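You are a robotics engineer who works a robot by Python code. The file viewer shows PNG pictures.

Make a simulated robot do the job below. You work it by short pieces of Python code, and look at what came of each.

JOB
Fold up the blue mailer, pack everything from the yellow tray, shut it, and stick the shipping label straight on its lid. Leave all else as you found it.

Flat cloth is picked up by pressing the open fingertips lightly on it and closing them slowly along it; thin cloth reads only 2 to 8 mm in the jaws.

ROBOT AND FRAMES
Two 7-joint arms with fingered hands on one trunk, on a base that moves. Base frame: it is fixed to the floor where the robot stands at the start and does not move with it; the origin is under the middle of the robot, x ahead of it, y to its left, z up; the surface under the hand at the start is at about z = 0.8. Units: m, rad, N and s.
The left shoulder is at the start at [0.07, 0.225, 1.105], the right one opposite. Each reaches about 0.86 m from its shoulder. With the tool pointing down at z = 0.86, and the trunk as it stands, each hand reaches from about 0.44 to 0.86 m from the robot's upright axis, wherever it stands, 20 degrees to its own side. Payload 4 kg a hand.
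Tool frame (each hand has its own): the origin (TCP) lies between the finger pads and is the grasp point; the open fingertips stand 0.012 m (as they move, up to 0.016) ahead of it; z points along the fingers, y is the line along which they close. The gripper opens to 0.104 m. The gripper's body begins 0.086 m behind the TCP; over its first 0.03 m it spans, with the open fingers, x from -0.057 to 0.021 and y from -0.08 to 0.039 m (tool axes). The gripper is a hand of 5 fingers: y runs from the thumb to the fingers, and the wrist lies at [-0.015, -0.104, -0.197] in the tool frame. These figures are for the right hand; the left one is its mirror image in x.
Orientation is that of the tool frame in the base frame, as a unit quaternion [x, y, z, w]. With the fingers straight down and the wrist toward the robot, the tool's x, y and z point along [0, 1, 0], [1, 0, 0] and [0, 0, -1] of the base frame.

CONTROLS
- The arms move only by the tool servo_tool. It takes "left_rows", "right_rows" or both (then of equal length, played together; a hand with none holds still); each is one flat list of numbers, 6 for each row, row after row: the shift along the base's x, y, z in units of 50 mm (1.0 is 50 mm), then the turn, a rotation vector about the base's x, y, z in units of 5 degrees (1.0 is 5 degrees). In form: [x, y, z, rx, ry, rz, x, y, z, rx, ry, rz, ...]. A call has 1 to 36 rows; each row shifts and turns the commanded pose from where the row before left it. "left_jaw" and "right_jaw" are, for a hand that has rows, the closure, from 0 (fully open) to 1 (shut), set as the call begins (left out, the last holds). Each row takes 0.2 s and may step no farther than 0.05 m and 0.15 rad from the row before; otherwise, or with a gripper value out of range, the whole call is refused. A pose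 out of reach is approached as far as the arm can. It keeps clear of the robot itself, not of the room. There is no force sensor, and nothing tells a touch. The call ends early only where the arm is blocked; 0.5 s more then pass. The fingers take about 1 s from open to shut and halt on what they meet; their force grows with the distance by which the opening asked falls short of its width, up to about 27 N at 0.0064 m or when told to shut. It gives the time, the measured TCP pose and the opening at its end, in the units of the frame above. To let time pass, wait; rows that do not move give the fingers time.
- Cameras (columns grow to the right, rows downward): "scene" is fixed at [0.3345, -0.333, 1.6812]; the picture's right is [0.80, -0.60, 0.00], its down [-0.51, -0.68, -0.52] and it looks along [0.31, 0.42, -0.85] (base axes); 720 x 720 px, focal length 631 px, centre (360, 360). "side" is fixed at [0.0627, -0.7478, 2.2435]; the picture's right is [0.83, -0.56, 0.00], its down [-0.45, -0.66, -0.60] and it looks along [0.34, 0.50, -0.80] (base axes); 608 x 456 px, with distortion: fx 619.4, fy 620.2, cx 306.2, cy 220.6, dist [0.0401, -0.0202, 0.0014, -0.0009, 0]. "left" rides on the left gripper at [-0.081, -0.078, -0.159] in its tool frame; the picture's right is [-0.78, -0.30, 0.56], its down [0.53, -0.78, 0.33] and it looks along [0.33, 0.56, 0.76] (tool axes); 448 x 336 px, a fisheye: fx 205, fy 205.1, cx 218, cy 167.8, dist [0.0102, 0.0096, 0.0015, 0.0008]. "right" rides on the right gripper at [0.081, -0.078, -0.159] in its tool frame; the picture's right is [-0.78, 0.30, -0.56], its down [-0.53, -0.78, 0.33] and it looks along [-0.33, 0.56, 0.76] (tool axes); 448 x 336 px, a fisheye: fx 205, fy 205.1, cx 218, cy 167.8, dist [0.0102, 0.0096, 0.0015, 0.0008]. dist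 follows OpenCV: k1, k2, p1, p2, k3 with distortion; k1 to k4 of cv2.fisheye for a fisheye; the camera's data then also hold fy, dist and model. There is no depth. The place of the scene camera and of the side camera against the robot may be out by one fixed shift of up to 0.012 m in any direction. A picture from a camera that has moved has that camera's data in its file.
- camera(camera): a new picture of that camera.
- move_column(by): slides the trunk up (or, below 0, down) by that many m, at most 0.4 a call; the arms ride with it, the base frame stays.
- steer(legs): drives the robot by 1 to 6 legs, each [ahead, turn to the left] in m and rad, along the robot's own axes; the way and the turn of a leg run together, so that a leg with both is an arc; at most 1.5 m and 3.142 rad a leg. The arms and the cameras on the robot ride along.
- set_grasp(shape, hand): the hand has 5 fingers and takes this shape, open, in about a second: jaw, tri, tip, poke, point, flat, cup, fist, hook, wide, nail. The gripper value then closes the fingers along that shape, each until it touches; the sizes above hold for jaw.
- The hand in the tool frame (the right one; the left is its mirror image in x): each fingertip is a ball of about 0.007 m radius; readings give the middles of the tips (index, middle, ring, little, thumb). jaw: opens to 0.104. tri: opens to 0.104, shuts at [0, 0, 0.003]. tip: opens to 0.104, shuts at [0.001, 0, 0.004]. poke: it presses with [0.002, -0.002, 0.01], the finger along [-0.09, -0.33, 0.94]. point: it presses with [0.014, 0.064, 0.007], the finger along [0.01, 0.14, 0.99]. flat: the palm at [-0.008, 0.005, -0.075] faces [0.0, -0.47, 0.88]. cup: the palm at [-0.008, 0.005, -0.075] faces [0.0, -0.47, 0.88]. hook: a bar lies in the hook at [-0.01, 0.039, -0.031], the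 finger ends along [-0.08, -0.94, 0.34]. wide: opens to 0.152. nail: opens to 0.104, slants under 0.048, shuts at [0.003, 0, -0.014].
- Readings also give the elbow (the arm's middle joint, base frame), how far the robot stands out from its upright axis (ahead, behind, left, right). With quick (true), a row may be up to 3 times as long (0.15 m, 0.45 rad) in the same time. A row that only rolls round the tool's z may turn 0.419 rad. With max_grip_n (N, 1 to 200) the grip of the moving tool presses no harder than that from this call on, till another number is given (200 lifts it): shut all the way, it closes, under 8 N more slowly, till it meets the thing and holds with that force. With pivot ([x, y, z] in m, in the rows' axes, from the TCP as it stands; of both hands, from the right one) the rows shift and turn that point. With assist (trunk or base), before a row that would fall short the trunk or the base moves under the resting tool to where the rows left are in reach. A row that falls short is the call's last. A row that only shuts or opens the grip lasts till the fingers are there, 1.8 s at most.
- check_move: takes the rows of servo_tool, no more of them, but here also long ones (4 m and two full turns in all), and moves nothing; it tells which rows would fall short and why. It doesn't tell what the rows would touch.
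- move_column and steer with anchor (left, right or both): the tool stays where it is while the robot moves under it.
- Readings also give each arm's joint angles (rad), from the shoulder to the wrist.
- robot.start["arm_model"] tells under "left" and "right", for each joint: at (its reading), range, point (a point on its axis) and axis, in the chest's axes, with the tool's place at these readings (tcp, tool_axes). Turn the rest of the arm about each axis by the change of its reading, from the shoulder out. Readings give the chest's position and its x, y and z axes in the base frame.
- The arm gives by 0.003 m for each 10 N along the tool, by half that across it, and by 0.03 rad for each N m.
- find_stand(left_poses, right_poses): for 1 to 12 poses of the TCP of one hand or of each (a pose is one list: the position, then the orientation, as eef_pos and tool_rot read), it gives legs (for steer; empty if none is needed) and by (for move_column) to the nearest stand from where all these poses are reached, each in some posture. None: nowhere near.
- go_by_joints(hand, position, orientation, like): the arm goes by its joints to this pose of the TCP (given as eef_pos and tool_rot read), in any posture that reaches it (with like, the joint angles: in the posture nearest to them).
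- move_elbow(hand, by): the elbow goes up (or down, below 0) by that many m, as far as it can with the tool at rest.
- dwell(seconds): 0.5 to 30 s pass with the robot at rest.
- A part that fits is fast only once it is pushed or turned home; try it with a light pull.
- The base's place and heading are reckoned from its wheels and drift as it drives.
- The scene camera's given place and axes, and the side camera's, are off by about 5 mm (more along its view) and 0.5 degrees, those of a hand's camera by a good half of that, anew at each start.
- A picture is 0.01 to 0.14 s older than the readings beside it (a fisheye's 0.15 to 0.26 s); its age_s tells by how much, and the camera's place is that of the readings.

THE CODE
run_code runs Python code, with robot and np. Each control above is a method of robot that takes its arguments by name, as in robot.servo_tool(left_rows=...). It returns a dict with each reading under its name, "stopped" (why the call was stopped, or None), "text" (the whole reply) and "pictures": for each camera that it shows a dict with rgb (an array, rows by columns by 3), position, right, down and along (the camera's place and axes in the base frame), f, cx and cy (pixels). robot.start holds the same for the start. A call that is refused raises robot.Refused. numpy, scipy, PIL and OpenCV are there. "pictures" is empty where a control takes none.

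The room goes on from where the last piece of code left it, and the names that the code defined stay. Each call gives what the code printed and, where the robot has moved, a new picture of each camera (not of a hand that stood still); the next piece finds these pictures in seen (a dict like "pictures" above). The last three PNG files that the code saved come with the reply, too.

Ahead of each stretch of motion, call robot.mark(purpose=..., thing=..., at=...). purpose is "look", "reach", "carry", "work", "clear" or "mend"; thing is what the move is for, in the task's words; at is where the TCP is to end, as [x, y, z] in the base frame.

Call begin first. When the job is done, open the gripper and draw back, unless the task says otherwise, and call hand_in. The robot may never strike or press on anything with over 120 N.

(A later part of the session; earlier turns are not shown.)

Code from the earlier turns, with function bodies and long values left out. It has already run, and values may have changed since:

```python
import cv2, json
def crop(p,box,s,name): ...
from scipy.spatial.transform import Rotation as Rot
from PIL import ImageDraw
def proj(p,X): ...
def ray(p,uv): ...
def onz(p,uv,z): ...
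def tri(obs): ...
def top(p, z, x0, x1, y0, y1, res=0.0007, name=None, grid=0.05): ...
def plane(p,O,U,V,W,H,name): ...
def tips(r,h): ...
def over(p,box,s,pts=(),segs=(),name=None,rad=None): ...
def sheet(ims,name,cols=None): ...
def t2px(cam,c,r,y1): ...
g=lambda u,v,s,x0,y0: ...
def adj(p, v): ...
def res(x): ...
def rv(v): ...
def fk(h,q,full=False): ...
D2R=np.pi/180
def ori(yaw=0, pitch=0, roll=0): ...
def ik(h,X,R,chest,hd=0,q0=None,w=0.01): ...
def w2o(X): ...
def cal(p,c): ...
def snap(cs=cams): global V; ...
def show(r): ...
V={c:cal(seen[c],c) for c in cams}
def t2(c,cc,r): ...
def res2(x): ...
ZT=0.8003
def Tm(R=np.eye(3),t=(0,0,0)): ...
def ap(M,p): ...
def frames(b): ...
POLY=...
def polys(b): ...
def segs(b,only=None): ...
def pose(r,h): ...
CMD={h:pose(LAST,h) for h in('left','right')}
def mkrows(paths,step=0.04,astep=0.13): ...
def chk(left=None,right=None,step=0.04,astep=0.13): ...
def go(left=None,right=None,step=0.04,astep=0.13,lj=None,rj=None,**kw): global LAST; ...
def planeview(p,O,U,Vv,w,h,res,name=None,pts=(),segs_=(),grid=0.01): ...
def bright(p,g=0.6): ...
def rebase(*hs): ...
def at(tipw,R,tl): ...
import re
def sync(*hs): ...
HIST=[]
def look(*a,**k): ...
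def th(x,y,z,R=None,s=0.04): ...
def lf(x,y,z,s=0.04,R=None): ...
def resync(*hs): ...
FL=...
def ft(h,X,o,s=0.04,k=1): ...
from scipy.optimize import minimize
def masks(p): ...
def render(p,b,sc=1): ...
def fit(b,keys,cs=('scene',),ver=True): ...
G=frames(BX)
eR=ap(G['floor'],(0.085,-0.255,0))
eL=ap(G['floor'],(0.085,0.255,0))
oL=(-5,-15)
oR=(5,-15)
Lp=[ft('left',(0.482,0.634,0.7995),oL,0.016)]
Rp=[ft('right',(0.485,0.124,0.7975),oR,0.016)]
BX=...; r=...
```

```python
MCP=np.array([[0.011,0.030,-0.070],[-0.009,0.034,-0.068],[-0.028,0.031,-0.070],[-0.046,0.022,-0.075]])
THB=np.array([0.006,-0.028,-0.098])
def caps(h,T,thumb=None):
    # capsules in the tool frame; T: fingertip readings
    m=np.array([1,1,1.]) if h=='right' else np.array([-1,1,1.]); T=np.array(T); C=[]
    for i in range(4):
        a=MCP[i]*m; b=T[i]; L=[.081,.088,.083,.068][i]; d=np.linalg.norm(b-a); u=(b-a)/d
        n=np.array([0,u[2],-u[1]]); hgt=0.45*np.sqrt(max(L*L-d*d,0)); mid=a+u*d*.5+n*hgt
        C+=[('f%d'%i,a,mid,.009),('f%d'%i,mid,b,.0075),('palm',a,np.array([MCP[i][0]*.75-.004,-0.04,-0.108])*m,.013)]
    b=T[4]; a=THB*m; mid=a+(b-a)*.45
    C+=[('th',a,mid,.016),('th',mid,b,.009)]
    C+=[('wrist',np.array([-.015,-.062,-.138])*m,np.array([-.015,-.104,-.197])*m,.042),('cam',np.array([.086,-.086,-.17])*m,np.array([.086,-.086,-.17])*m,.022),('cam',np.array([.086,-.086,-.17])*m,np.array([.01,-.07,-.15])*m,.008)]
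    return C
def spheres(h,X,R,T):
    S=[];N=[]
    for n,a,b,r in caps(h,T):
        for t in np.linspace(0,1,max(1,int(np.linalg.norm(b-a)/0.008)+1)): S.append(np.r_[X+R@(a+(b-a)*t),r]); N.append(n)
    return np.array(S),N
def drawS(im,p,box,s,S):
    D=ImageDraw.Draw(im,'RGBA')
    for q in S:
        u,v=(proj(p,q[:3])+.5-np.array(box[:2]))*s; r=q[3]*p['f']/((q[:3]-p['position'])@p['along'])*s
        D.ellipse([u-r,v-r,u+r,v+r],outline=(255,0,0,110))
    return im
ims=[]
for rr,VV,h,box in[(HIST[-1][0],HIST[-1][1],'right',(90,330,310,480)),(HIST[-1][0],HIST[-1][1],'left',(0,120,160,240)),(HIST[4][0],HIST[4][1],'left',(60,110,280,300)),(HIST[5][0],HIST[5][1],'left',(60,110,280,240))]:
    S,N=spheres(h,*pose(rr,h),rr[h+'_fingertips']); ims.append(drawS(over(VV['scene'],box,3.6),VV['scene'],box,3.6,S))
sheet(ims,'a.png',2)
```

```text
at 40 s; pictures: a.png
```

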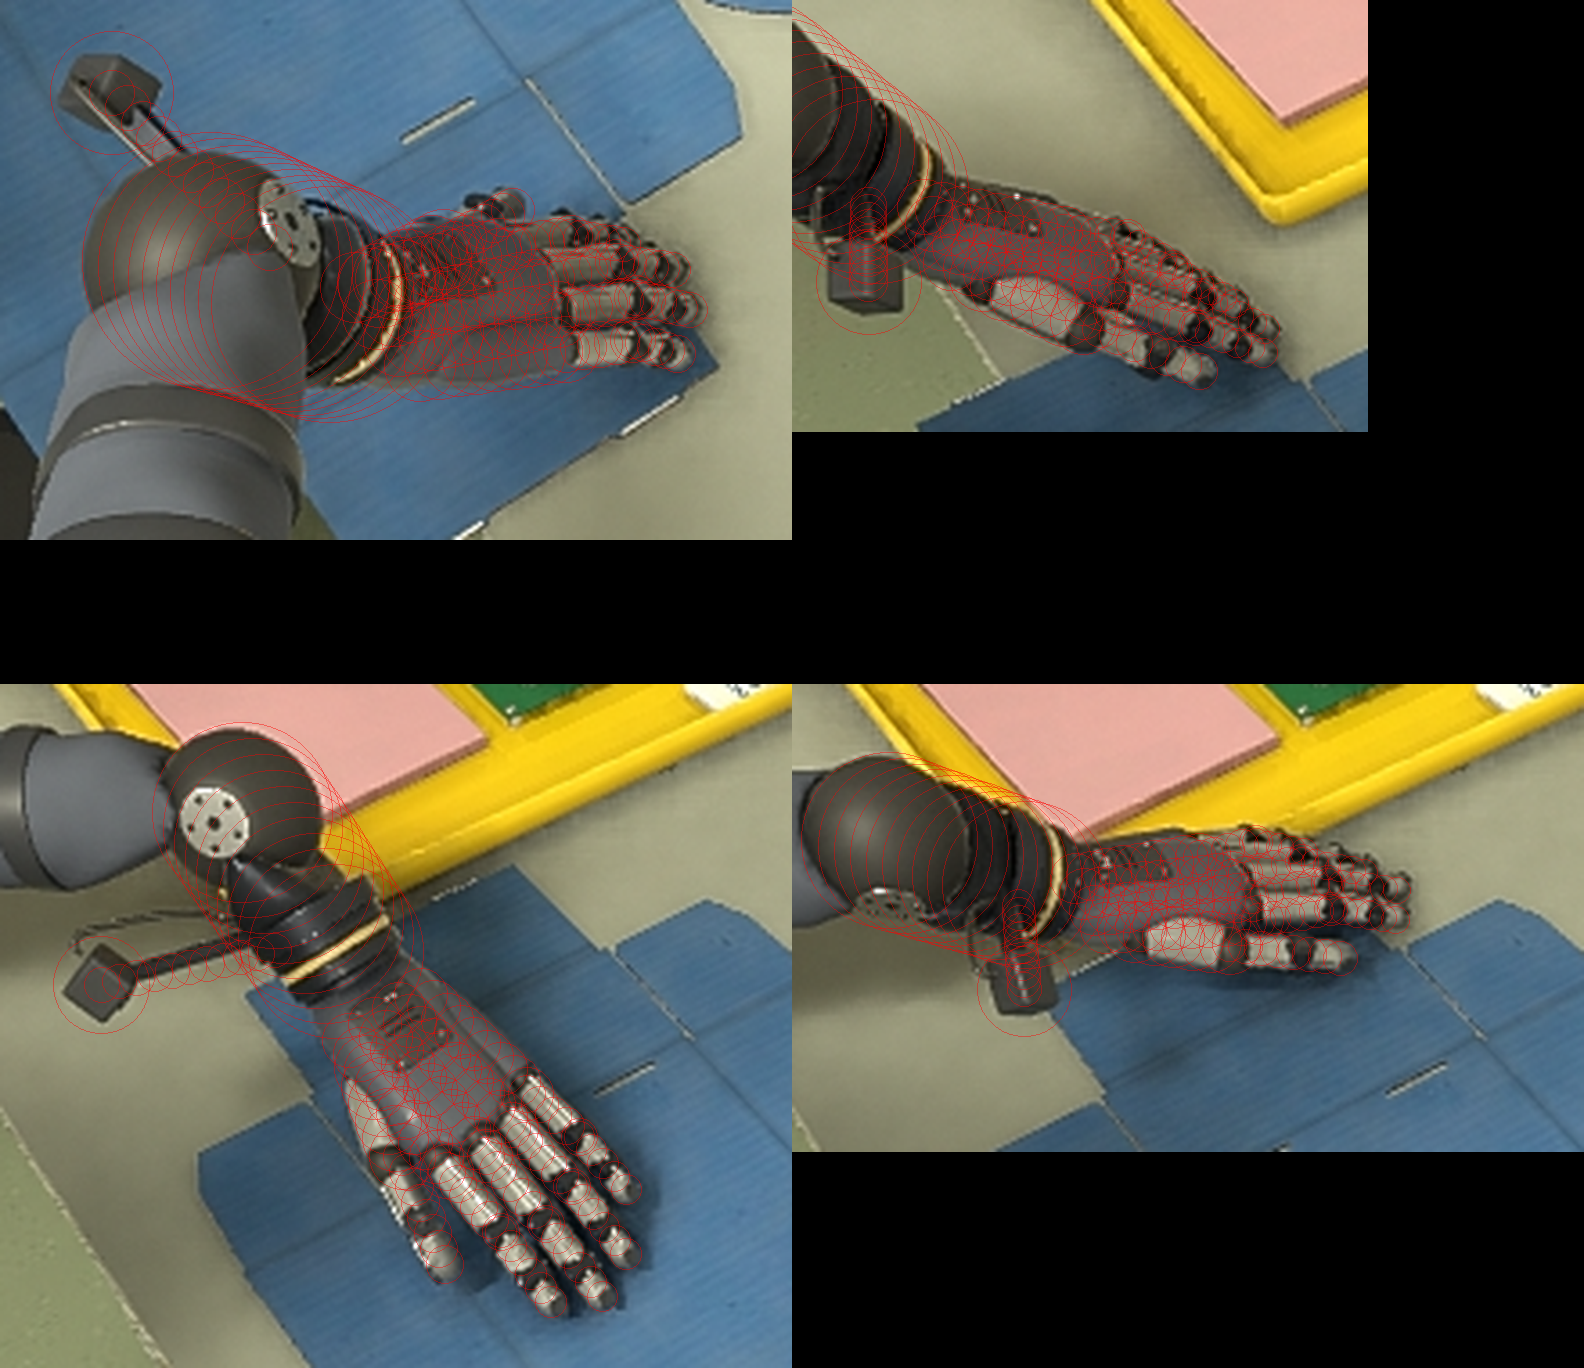

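```python
from matplotlib.path import Path as MPath
XE=0.361; ZT=0.799
_frames=frames
def frames(b):
    G=_frames(b); t=b.get('tilt',0)
    if t:
        M=Tm(np.eye(3),(XE,0,ZT))@Tm(rv([0,-t*D2R,0]))@Tm(np.eye(3),(-XE,0,-ZT)); G={k:M@v for k,v in G.items()}
    return G
def pdist(S,M,poly):
    q=(S[:,:3]-M[:3,3])@M[:3,:3]; poly=np.array(poly); d=np.full(len(q),9.); ins=np.zeros(len(q),bool)
    for i in range(len(poly)):
        a=poly[i]; b=poly[(i+1)%len(poly)]; t=np.clip((q[:,:2]-a)@(b-a)/((b-a)@(b-a)),0,1)
        d=np.minimum(d,np.linalg.norm(q[:,:2]-a-t[:,None]*(b-a),axis=1))
        c=((a[1]>q[:,1])!=(b[1]>q[:,1]))&(q[:,0]<(b[0]-a[0])*(q[:,1]-a[1])/(b[1]-a[1]+1e-12)+a[0]); ins^=c
    d[ins]=0
    return np.hypot(d,q[:,2])-S[:,3]-0.001,q
def clear(h,w,T,b,thr=0.015,skip=()):
    S,N=spheres(h,w[0],w[1],T); G=frames(b); out=[]
    S[[n=='wrist' for n in N],3]=0.036
    for k in POLY:
        if k in skip: continue
        d,q=pdist(S,G[k],POLY[k]); i=d.argmin()
        if d[i]<thr: out.append('%s:%s %.0f%s'%(k,N[i],d[i]*1e3,'i' if q[i,2]>0 else 'o'))
    d=np.hypot(np.maximum(XE-S[:,0],0),np.maximum(S[:,2]-ZT,0))-S[:,3]; i=d.argmin()
    if d[i]<thr: out.append('table:%s %.0f'%(N[i],d[i]*1e3))
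    return ' | '.join(out)
def hh(wl,Tl,wr,Tr):
    A,Na=spheres('left',wl[0],wl[1],Tl); B,Nb=spheres('right',wr[0],wr[1],Tr)
    d=np.linalg.norm(A[:,None,:3]-B[None,:,:3],axis=2)-A[:,3:4]-B[None,:,3]; i,j=np.unravel_index(d.argmin(),d.shape); return '%s-%s %.0f'%(Na[i],Nb[j],d[i,j]*1e3)
for tl in(13,16):
  b=dict(BX,tilt=tl)
  for X,o in[((0.64,0.14,0.815),(60,24)),((0.65,0.22,0.812),(68,24)),((0.655,0.27,0.812),(72,24)),((0.655,0.31,0.812),(75,24))]:
    print(tl,X,o,clear('right',ft('right',X,o),FL['right'],b,0.03))
SH={'left':np.array([[-0.006,0.007,0.004],[0.011,0.007,0.004],[0.027,0.008,0],[0.042,0.01,-0.012],[0,-0.008,0.003]])}; SH['right']=SH['left']*[-1,1,1]
Lp=[(ft('left',(0.48,0.634,0.83),oL)[0],None),((0.34,0.50,0.84),ori(-40,0)),((0.318,0.46,0.82),ori(-50,0)),((0.318,0.46,0.802),None,0.005)]
Rp=[ft('right',(0.495,0.124,0.825),oR),ft('right',(0.62,0.13,0.83),(50,18)),ft('right',(0.64,0.14,0.815),(60,24)),ft('right',(0.64,0.14,0.815),(60,24))]
chk(left=Lp,right=Rp)
chk(right=Rp+[ft('right',(0.655,0.31,0.812),(75,24)),ft('right',(0.62,0.31,0.89),(85,24)),ft('right',(0.54,0.31,0.94),(95,24)),ft('right',(0.47,0.31,0.94),(95,24))])
```

```text
Traceback (most recent call last):
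  File "code34", line 2, in <module>
    from matplotlib.path import Path as MPath
ModuleNotFoundError: No module named 'matplotlib'
at 40 s; pictures: none, as the robot has not moved
```

```python
XE=0.361; ZT=0.799
_frames=frames
def frames(b):
    G=_frames(b); t=b.get('tilt',0)
    if t:
        M=Tm(np.eye(3),(XE,0,ZT))@Tm(rv([0,-t*D2R,0]))@Tm(np.eye(3),(-XE,0,-ZT)); G={k:M@v for k,v in G.items()}
    return G
def pdist(S,M,poly):
    q=(S[:,:3]-M[:3,3])@M[:3,:3]; poly=np.array(poly); d=np.full(len(q),9.); ins=np.zeros(len(q),bool)
    for i in range(len(poly)):
        a=poly[i]; b=poly[(i+1)%len(poly)]; t=np.clip((q[:,:2]-a)@(b-a)/((b-a)@(b-a)),0,1)
        d=np.minimum(d,np.linalg.norm(q[:,:2]-a-t[:,None]*(b-a),axis=1))
        c=((a[1]>q[:,1])!=(b[1]>q[:,1]))&(q[:,0]<(b[0]-a[0])*(q[:,1]-a[1])/(b[1]-a[1]+1e-12)+a[0]); ins^=c
    d[ins]=0
    return np.hypot(d,q[:,2])-S[:,3]-0.001,q
def clear(h,w,T,b,thr=0.015,skip=()):
    S,N=spheres(h,np.array(w[0]),w[1],T); G=frames(b); out=[]
    S[[n=='wrist' for n in N],3]=0.036
    for k in POLY:
        if k in skip: continue
        d,q=pdist(S,G[k],POLY[k]); i=d.argmin()
        if d[i]<thr: out.append('%s:%s %.0f%s'%(k,N[i],d[i]*1e3,'i' if q[i,2]>0 else 'o'))
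    d=np.hypot(np.maximum(XE-S[:,0],0),np.maximum(S[:,2]-ZT,0))-S[:,3]; i=d.argmin()
    if d[i]<thr: out.append('table:%s %.0f'%(N[i],d[i]*1e3))
    return ' | '.join(out)
def hh(wl,Tl,wr,Tr):
    A,Na=spheres('left',np.array(wl[0]),wl[1],Tl); B,Nb=spheres('right',np.array(wr[0]),wr[1],Tr)
    d=np.linalg.norm(A[:,None,:3]-B[None,:,:3],axis=2)-A[:,3:4]-B[None,:,3]; i,j=np.unravel_index(d.argmin(),d.shape); return '%s-%s %.0f'%(Na[i],Nb[j],d[i,j]*1e3)
_chk=chk
def chk(left=None,right=None,step=0.04,astep=0.13):
    paths={h:p for h,p in(('left',left),('right',right)) if p}
    rows,tr=mkrows(paths,step,astep); n=len(next(iter(tr.values())))
    if n>36: rows,tr=mkrows({h:[w[:2] for w in p] for h,p in paths.items()},1,3)
    r=robot.check_move(**{h+'_rows':[float(x) for x in v] for h,v in rows.items()})
    print(n,'rows:',' '.join(l for l in r['text'].split('\n') if 'fingertips at' not in l)); return 'short' not in r['text']
for tl in(13,16):
  b=dict(BX,tilt=tl)
  for X,o in[((0.64,0.14,0.815),(60,24)),((0.65,0.22,0.812),(68,24)),((0.655,0.27,0.812),(72,24)),((0.655,0.31,0.812),(75,24))]:
    print(tl,X,o,clear('right',ft('right',X,o),FL['right'],b,0.03))
SH={'left':np.array([[-0.006,0.007,0.004],[0.011,0.007,0.004],[0.027,0.008,0],[0.042,0.01,-0.012],[0,-0.008,0.003]])}; SH['right']=SH['left']*[-1,1,1]
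Lp=[(ft('left',(0.48,0.634,0.83),oL)[0],None),((0.34,0.50,0.84),ori(-40,0)),((0.318,0.46,0.82),ori(-50,0)),((0.318,0.46,0.802),None,0.005)]
Rp=[ft('right',(0.495,0.124,0.825),oR),ft('right',(0.62,0.13,0.83),(50,18)),ft('right',(0.64,0.14,0.815),(60,24)),ft('right',(0.64,0.14,0.815),(60,24))]
chk(left=Lp,right=Rp)
chk(right=Rp+[ft('right',(0.655,0.31,0.812),(75,24)),ft('right',(0.62,0.31,0.89),(85,24)),ft('right',(0.54,0.31,0.94),(95,24)),ft('right',(0.47,0.31,0.94),(95,24))])
```

```text
13 (0.64, 0.14, 0.815) (60, 24) table:f1 8
13 (0.65, 0.22, 0.812) (68, 24) WR:f1 25o | EBR:th 25o | table:f1 6
13 (0.655, 0.27, 0.812) (72, 24) WR:palm 16o | EBR:th 23o | IR:cam 24i | table:f1 6
13 (0.655, 0.31, 0.812) (75, 24) B:th 28o | L:f0 21o | WR:th 11o | EBR:th 24o | IR:cam 27i | table:f1 6
16 (0.64, 0.14, 0.815) (60, 24) table:f1 8
16 (0.65, 0.22, 0.812) (68, 24) table:f1 6
16 (0.655, 0.27, 0.812) (72, 24) WR:palm 28o | IR:cam 19i | table:f1 6
16 (0.655, 0.31, 0.812) (75, 24) WR:th 23o | IR:cam 22i | table:f1 6
15 rows: every row is in reach
25 rows: every row is in reach
at 40 s; pictures: scene, side
```

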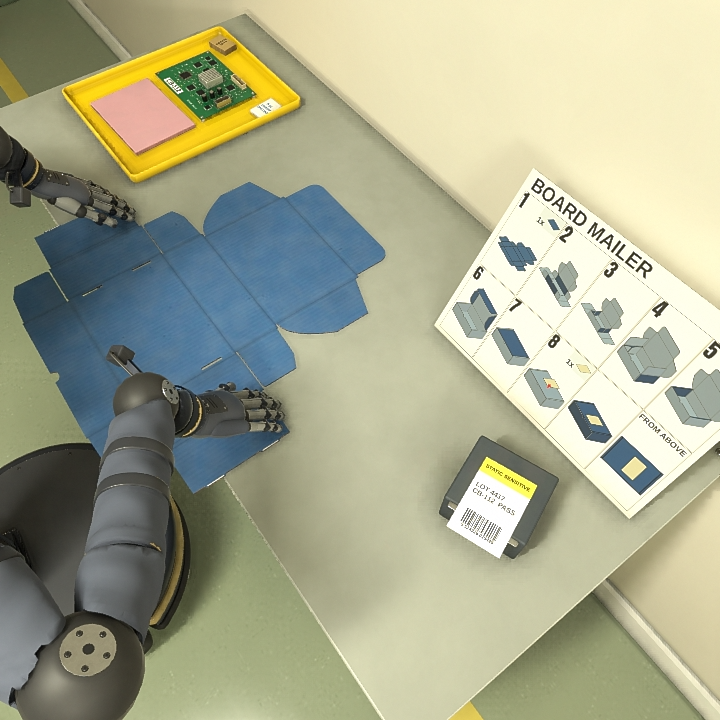

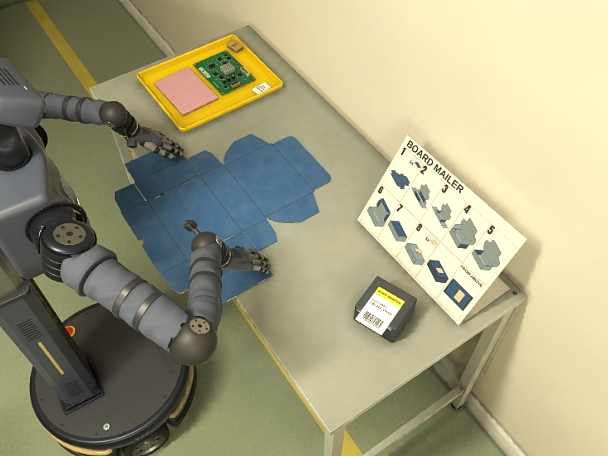

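```python
robot.mark(purpose='reach',thing='blue mailer: overhanging floor strip (left), beside the lid (right)',at=[0.318,0.46,0.82])
go(left=[ft('left',(0.484,0.634,0.82),oL),((0.355,0.58,0.845),ori(-20,-5))],right=[ft('right',(0.49,0.124,0.82),oR),ft('right',(0.55,0.124,0.835),(22,0))])
LAST=robot.set_grasp(shape='tri',hand='left')
Lp=[((0.322,0.47,0.835),ori(-45,0)),((0.318,0.46,0.82),ori(-50,0))]
Rp=[ft('right',(0.62,0.13,0.83),(50,18)),ft('right',(0.64,0.14,0.815),(60,24))]
r=go(left=Lp,right=Rp,lj=1.0); print(r['left_fingertips'])
robot.mark(purpose='work',thing='blue mailer: tip it over the table edge to raise the lid',at=[0.319,0.46,0.804])
r=go(left=[((0.319,0.46,0.8045),None,0.004)]); print(tips(r,'left'))
look(dict(BX,tilt=10),box=(0,120,400,520))
```

```text
left t 41.8 pos [0.3554 0.5811 0.8443] err mm [ 0.4  1.1 -0.7] deg [-0.1  0.  -0.1] gap 0.0 q [0.047, 1.061, -0.469, 2.496, 0.586, -1.319, 0.716] el [0.1112, 0.883, 1.0061]
right t 41.8 pos [0.4514 0.096  0.8163] err mm [ 1.4  0.9 -1.2] deg [0.1 0.2 0.2] gap 0.0959 q [1.237, 1.241, -1.731, 2.059, 0.798, -0.663, 0.73] el [0.1524, -0.1606, 1.13]
left t 43.6 pos [0.3455 0.5445 0.8408] err mm [27.5 84.5 20.8] deg [ 2.  3. 22.] gap 0.0741 q [0.098, 0.981, -0.564, 2.51, 0.553, -1.328, 0.62] el [0.1229, 0.8706, 0.9831]
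right t 43.6 pos [0.4916 0.0842 0.8031] err mm [-95.4  14.6  46.2] deg [-11.8  12.6 -26.1] gap 0.0959 q [1.335, 1.194, -1.888, 1.833, 1.185, -0.318, 0.206] el [0.1681, -0.1536, 1.1344]
[[-0.0077, 0.0427, 0.0044], [0.0087, 0.0449, 0.0029], [0.0252, -0.0072, -0.0555], [0.0365, -0.0089, -0.0606], [-0.0005, -0.045, 0.0029]]
left t 45.3 pos [0.3481 0.5439 0.825 ] err mm [29.1 83.9 20.5] deg [ 2.1  3.1 21.9] gap 0.0248 q [0.075, 0.965, -0.585, 2.475, 0.515, -1.29, 0.607] el [0.1171, 0.8647, 0.981]
[[0.3573 0.5301 0.8201]
 [0.3696 0.542  0.8203]
 [0.3569 0.5681 0.8807]
 [0.361  0.5788 0.8858]
 [0.3294 0.5541 0.8235]]
at 46 s; pictures: scene, right, left, side, a.png, b.png, c.png
```

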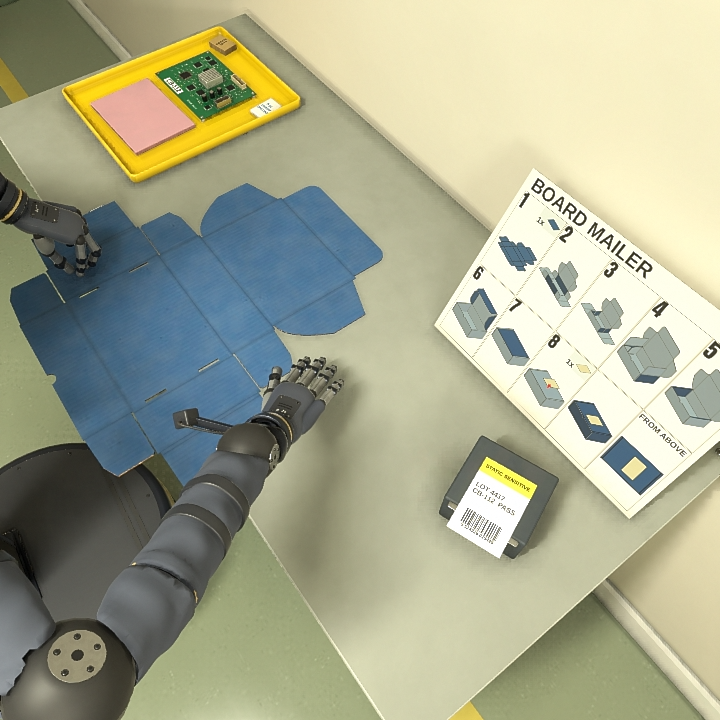

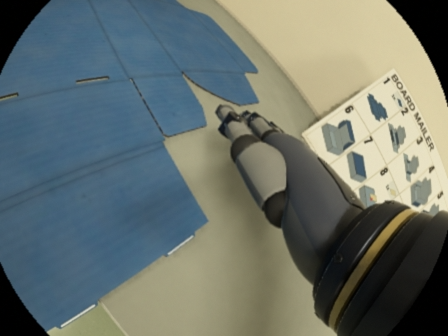

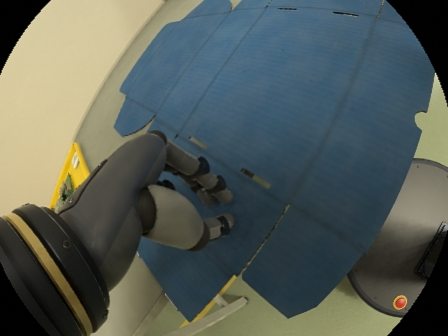

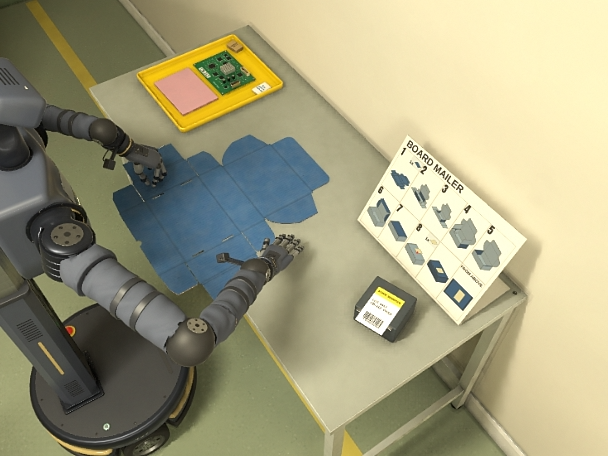

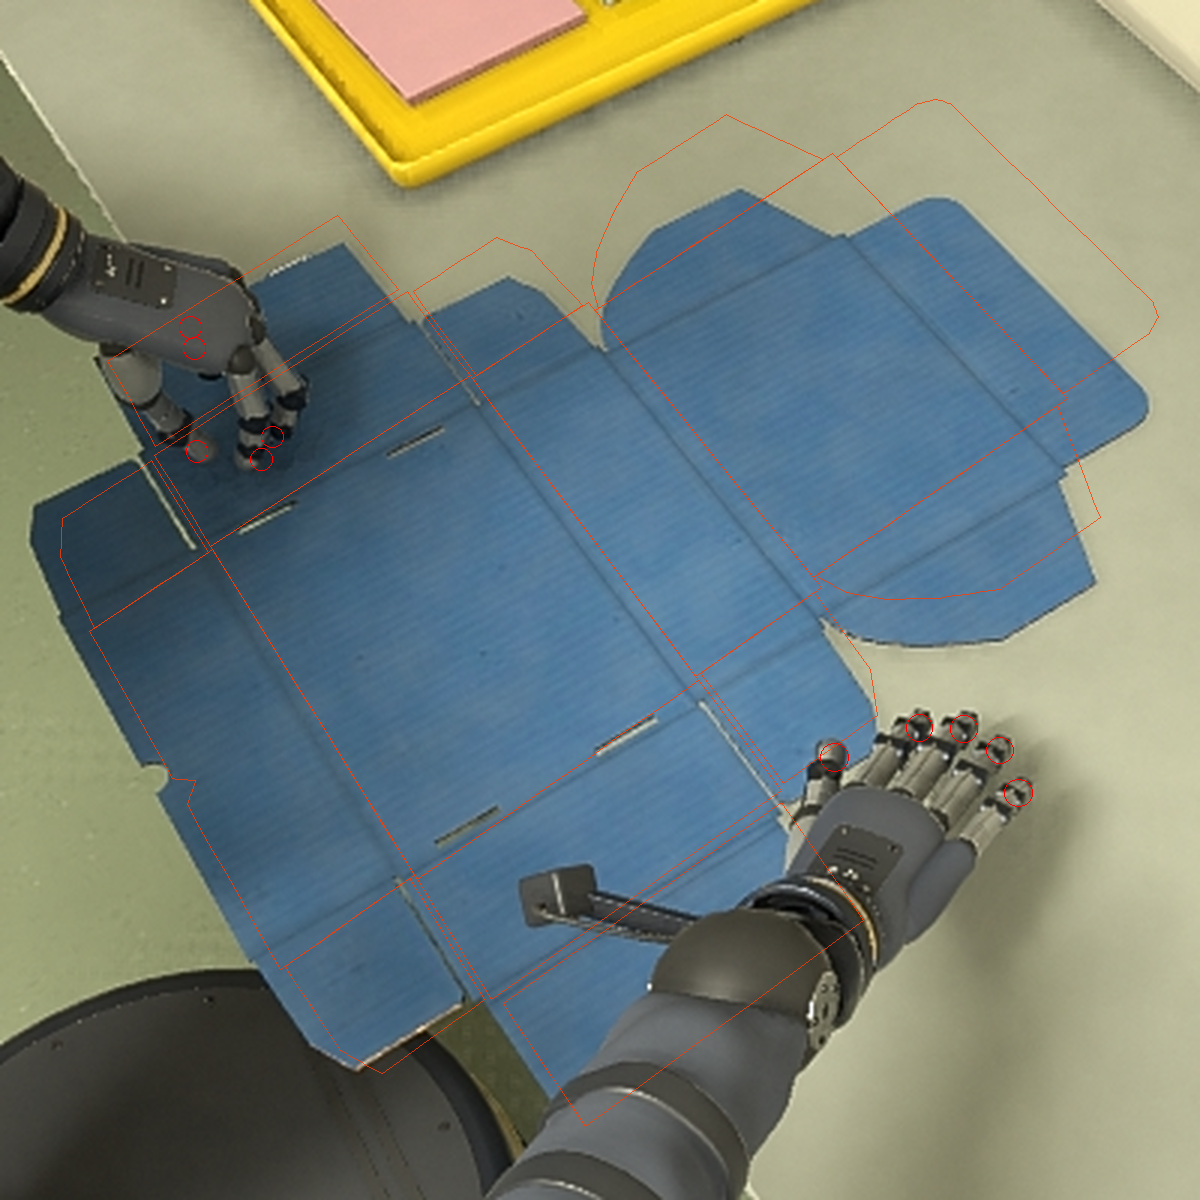

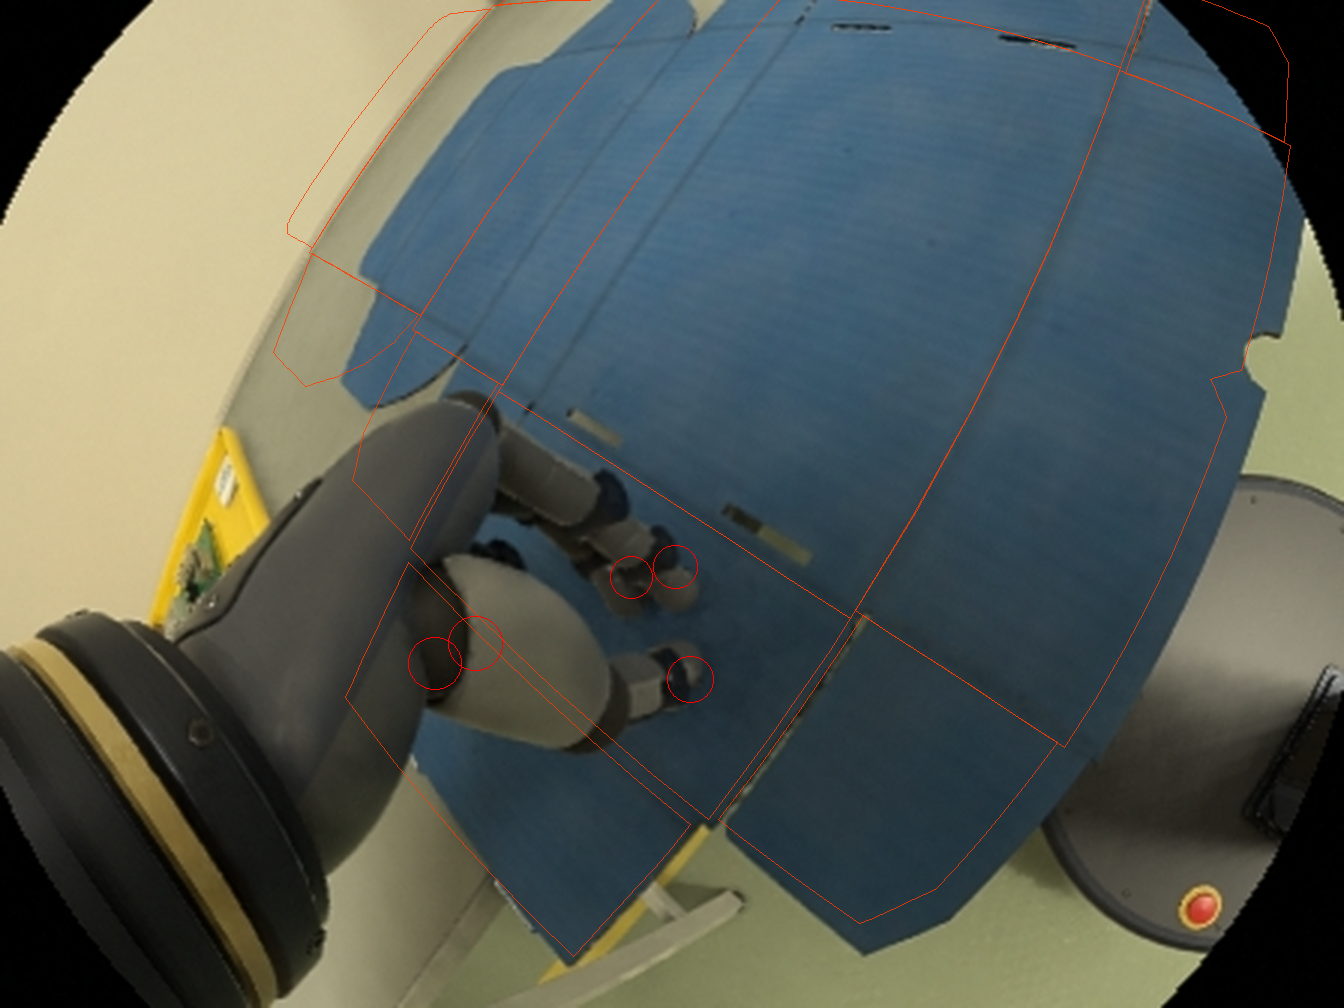

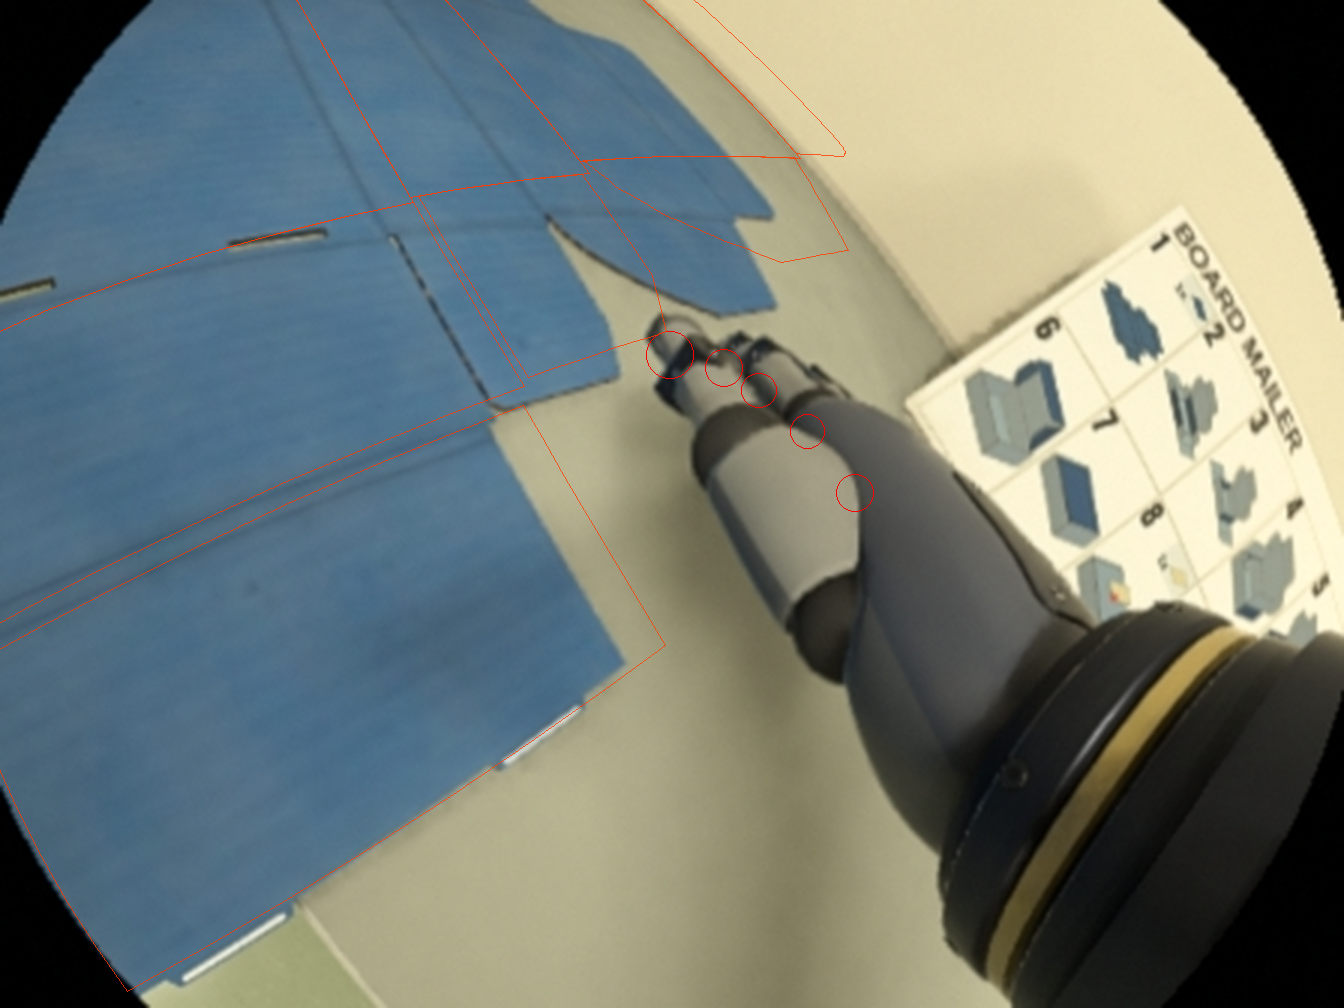

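```python
def go(left=None,right=None,step=0.04,astep=0.13,lj=None,rj=None,check=True,tol=0.014,**kw):
    global LAST
    paths={h:p for h,p in(('left',left),('right',right)) if p}
    if check and not chk(left,right,step,astep): raise RuntimeError('would fall short')
    rows,tr=mkrows(paths,step,astep); n=len(next(iter(tr.values())))
    for a in range(0,n,36):
        args={h+'_rows':[float(x) for x in v[6*a:6*(a+36)]] for h,v in rows.items()}
        if a==0:
            if lj is not None: args['left_jaw']=lj
            if rj is not None: args['right_jaw']=rj
        r=robot.servo_tool(**args,**kw); LAST=r; bad=r['stopped']
        for h in paths:
            CMD[h]=tr[h][min(a+36,n)-1]; X,R=pose(r,h)
            if np.linalg.norm(X-CMD[h][0])>tol or Rot.from_matrix(R@CMD[h][1].T).magnitude()>0.1: bad=bad or 'off'
        if bad:
            print('STOPPED',bad,r['text']); resync(*paths); raise RuntimeError('stopped')
    for h in paths:
        X,R=pose(r,h); print(h,'t',r['time_s'],'pos',X,'err mm',np.round((X-CMD[h][0])*1e3,1),'deg',np.round(Rot.from_matrix(R@CMD[h][1].T).as_rotvec()/D2R,1),'gap',r[h+'_finger_gap'],'q',r[h+'_joint angles'],'el',r[h+'_elbow'])
    return r
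print(LAST['text'][:300])
# exact commanded pose from the fingertips that check_move reports
def sync(*hs,ver=False):
    hs=hs or('left','right')
    t=robot.check_move(**{h+'_rows':[0,0,0,0,0,0] for h in hs})['text']
    for h in hs:
        T=np.array(json.loads(re.search(h+r' fingertips at the last pose[^:]*: (\[\[.*?\]\])',t).group(1)))
        R=CMD[h][1]; X=(T-np.array(LAST[h+'_fingertips'])@R.T).mean(0); CMD[h]=(X,R)
resync()
BX=fit(BX,['x','y','yaw'])
for yw in(-55,-65,-75):
    chk(left=[((0.345,0.51,0.83),ori(yw+10,0)),((0.318,0.45,0.82),ori(yw,0)),((0.318,0.45,0.802),None),((0.40,0.45,0.812),ori(-30,5))])
```

```text
time_s: 45.3
left_eef_pos: [0.3481, 0.5439, 0.825]
left_tool_rot: [0.857, 0.514, -0.019, -0.026]
left_finger_gap: 0.0248
left_shape: tri
left_fingertips: [[-0.0078, 0.0149, 0.004], [0.0085, 0.0201, 0.0034], [0.0252, -0.0072, -0.0555], [0.0365, -0.0089, -0.0606], [0.0002, -0.0212, 0.0029]]
left_joint
{'x': 0.3922, 'y': 0.3808, 'yaw': 0.1298} 4795
10 rows: every row is in reach
12 rows: every row is in reach
15 rows: every row is in reach
at 46 s; pictures: scene, side
```

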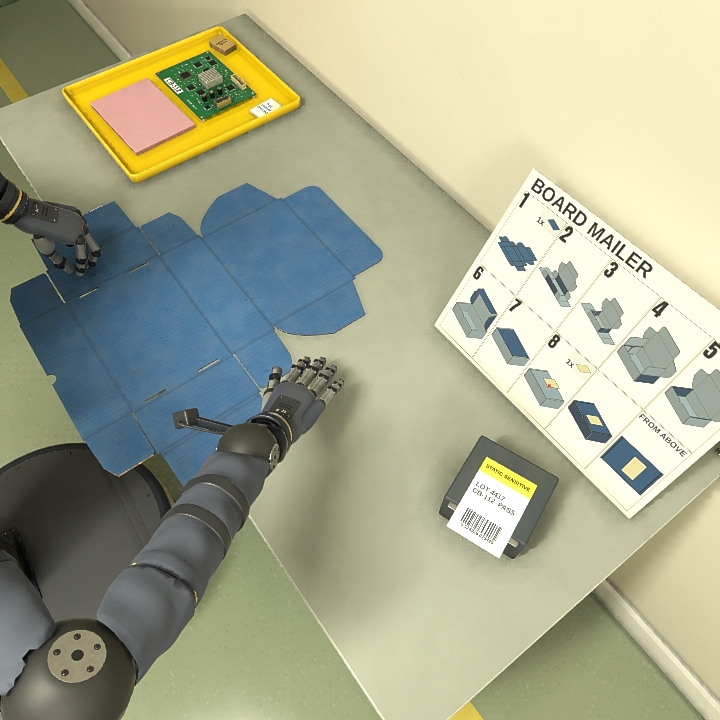

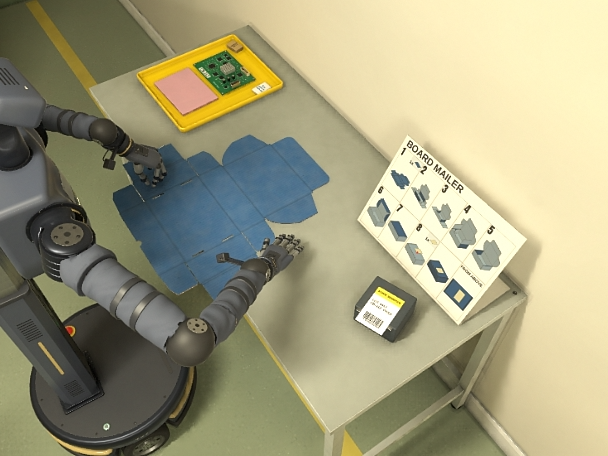

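```python
robot.mark(purpose='reach',thing='blue mailer: overhanging floor strip (left), beside the lid (right)',at=[0.316,0.44,0.82])
Lp=[((0.345,0.51,0.83),ori(-48,0)),((0.316,0.44,0.82),ori(-62,0))]
Rp=[ft('right',(0.615,0.135,0.83),(50,18)),ft('right',(0.635,0.14,0.815),(60,24))]
r=go(left=Lp,right=Rp,lj=1.0); print(r['left_fingertips'])
robot.mark(purpose='work',thing='blue mailer: tip it over the table edge to raise the lid',at=[0.317,0.44,0.804])
r=go(left=[((0.317,0.44,0.8045),None,0.004)]); print(tips(r,'left'))
look(dict(BX,tilt=10),box=(0,120,400,520))
```

```text
5 rows: every row is in reach
left t 47.8 pos [0.317  0.4405 0.8201] err mm [1.  0.5 0.1] deg [-0.3 -0.2 -0.1] gap 0.0001 q [0.274, 0.775, -0.85, 2.407, 0.66, -1.22, 0.133] el [0.1609, 0.8166, 0.9415]
right t 47.8 pos [0.5815 0.071  0.7565] err mm [-0.5  1.4 -0.4] deg [ 0.3 -0.3  0.1] gap 0.0959 q [0.852, 0.822, -1.192, 0.949, 2.52, -0.895, -1.717] el [0.2219, -0.086, 1.0238]
[[-0.0082, 0.0028, 0.004], [0.0095, 0.0008, 0.0014], [0.0245, -0.0049, -0.0641], [0.0371, -0.0063, -0.0697], [0.0, -0.0014, 0.0013]]
4 rows: every row is in reach
left t 48.9 pos [0.319  0.4378 0.8062] err mm [ 2.  -2.2  1.7] deg [-0.4 -0.3 -0.1] gap 0.0001 q [0.255, 0.773, -0.864, 2.374, 0.641, -1.178, 0.113] el [0.1592, 0.8168, 0.9389]
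[[0.3131 0.4315 0.8022]
 [0.3278 0.4415 0.8048]
 [0.3387 0.4541 0.8723]
 [0.3479 0.461  0.8774]
 [0.3184 0.439  0.8049]]
at 49 s; pictures: scene, right, left, side, a.png, b.png, c.png
```

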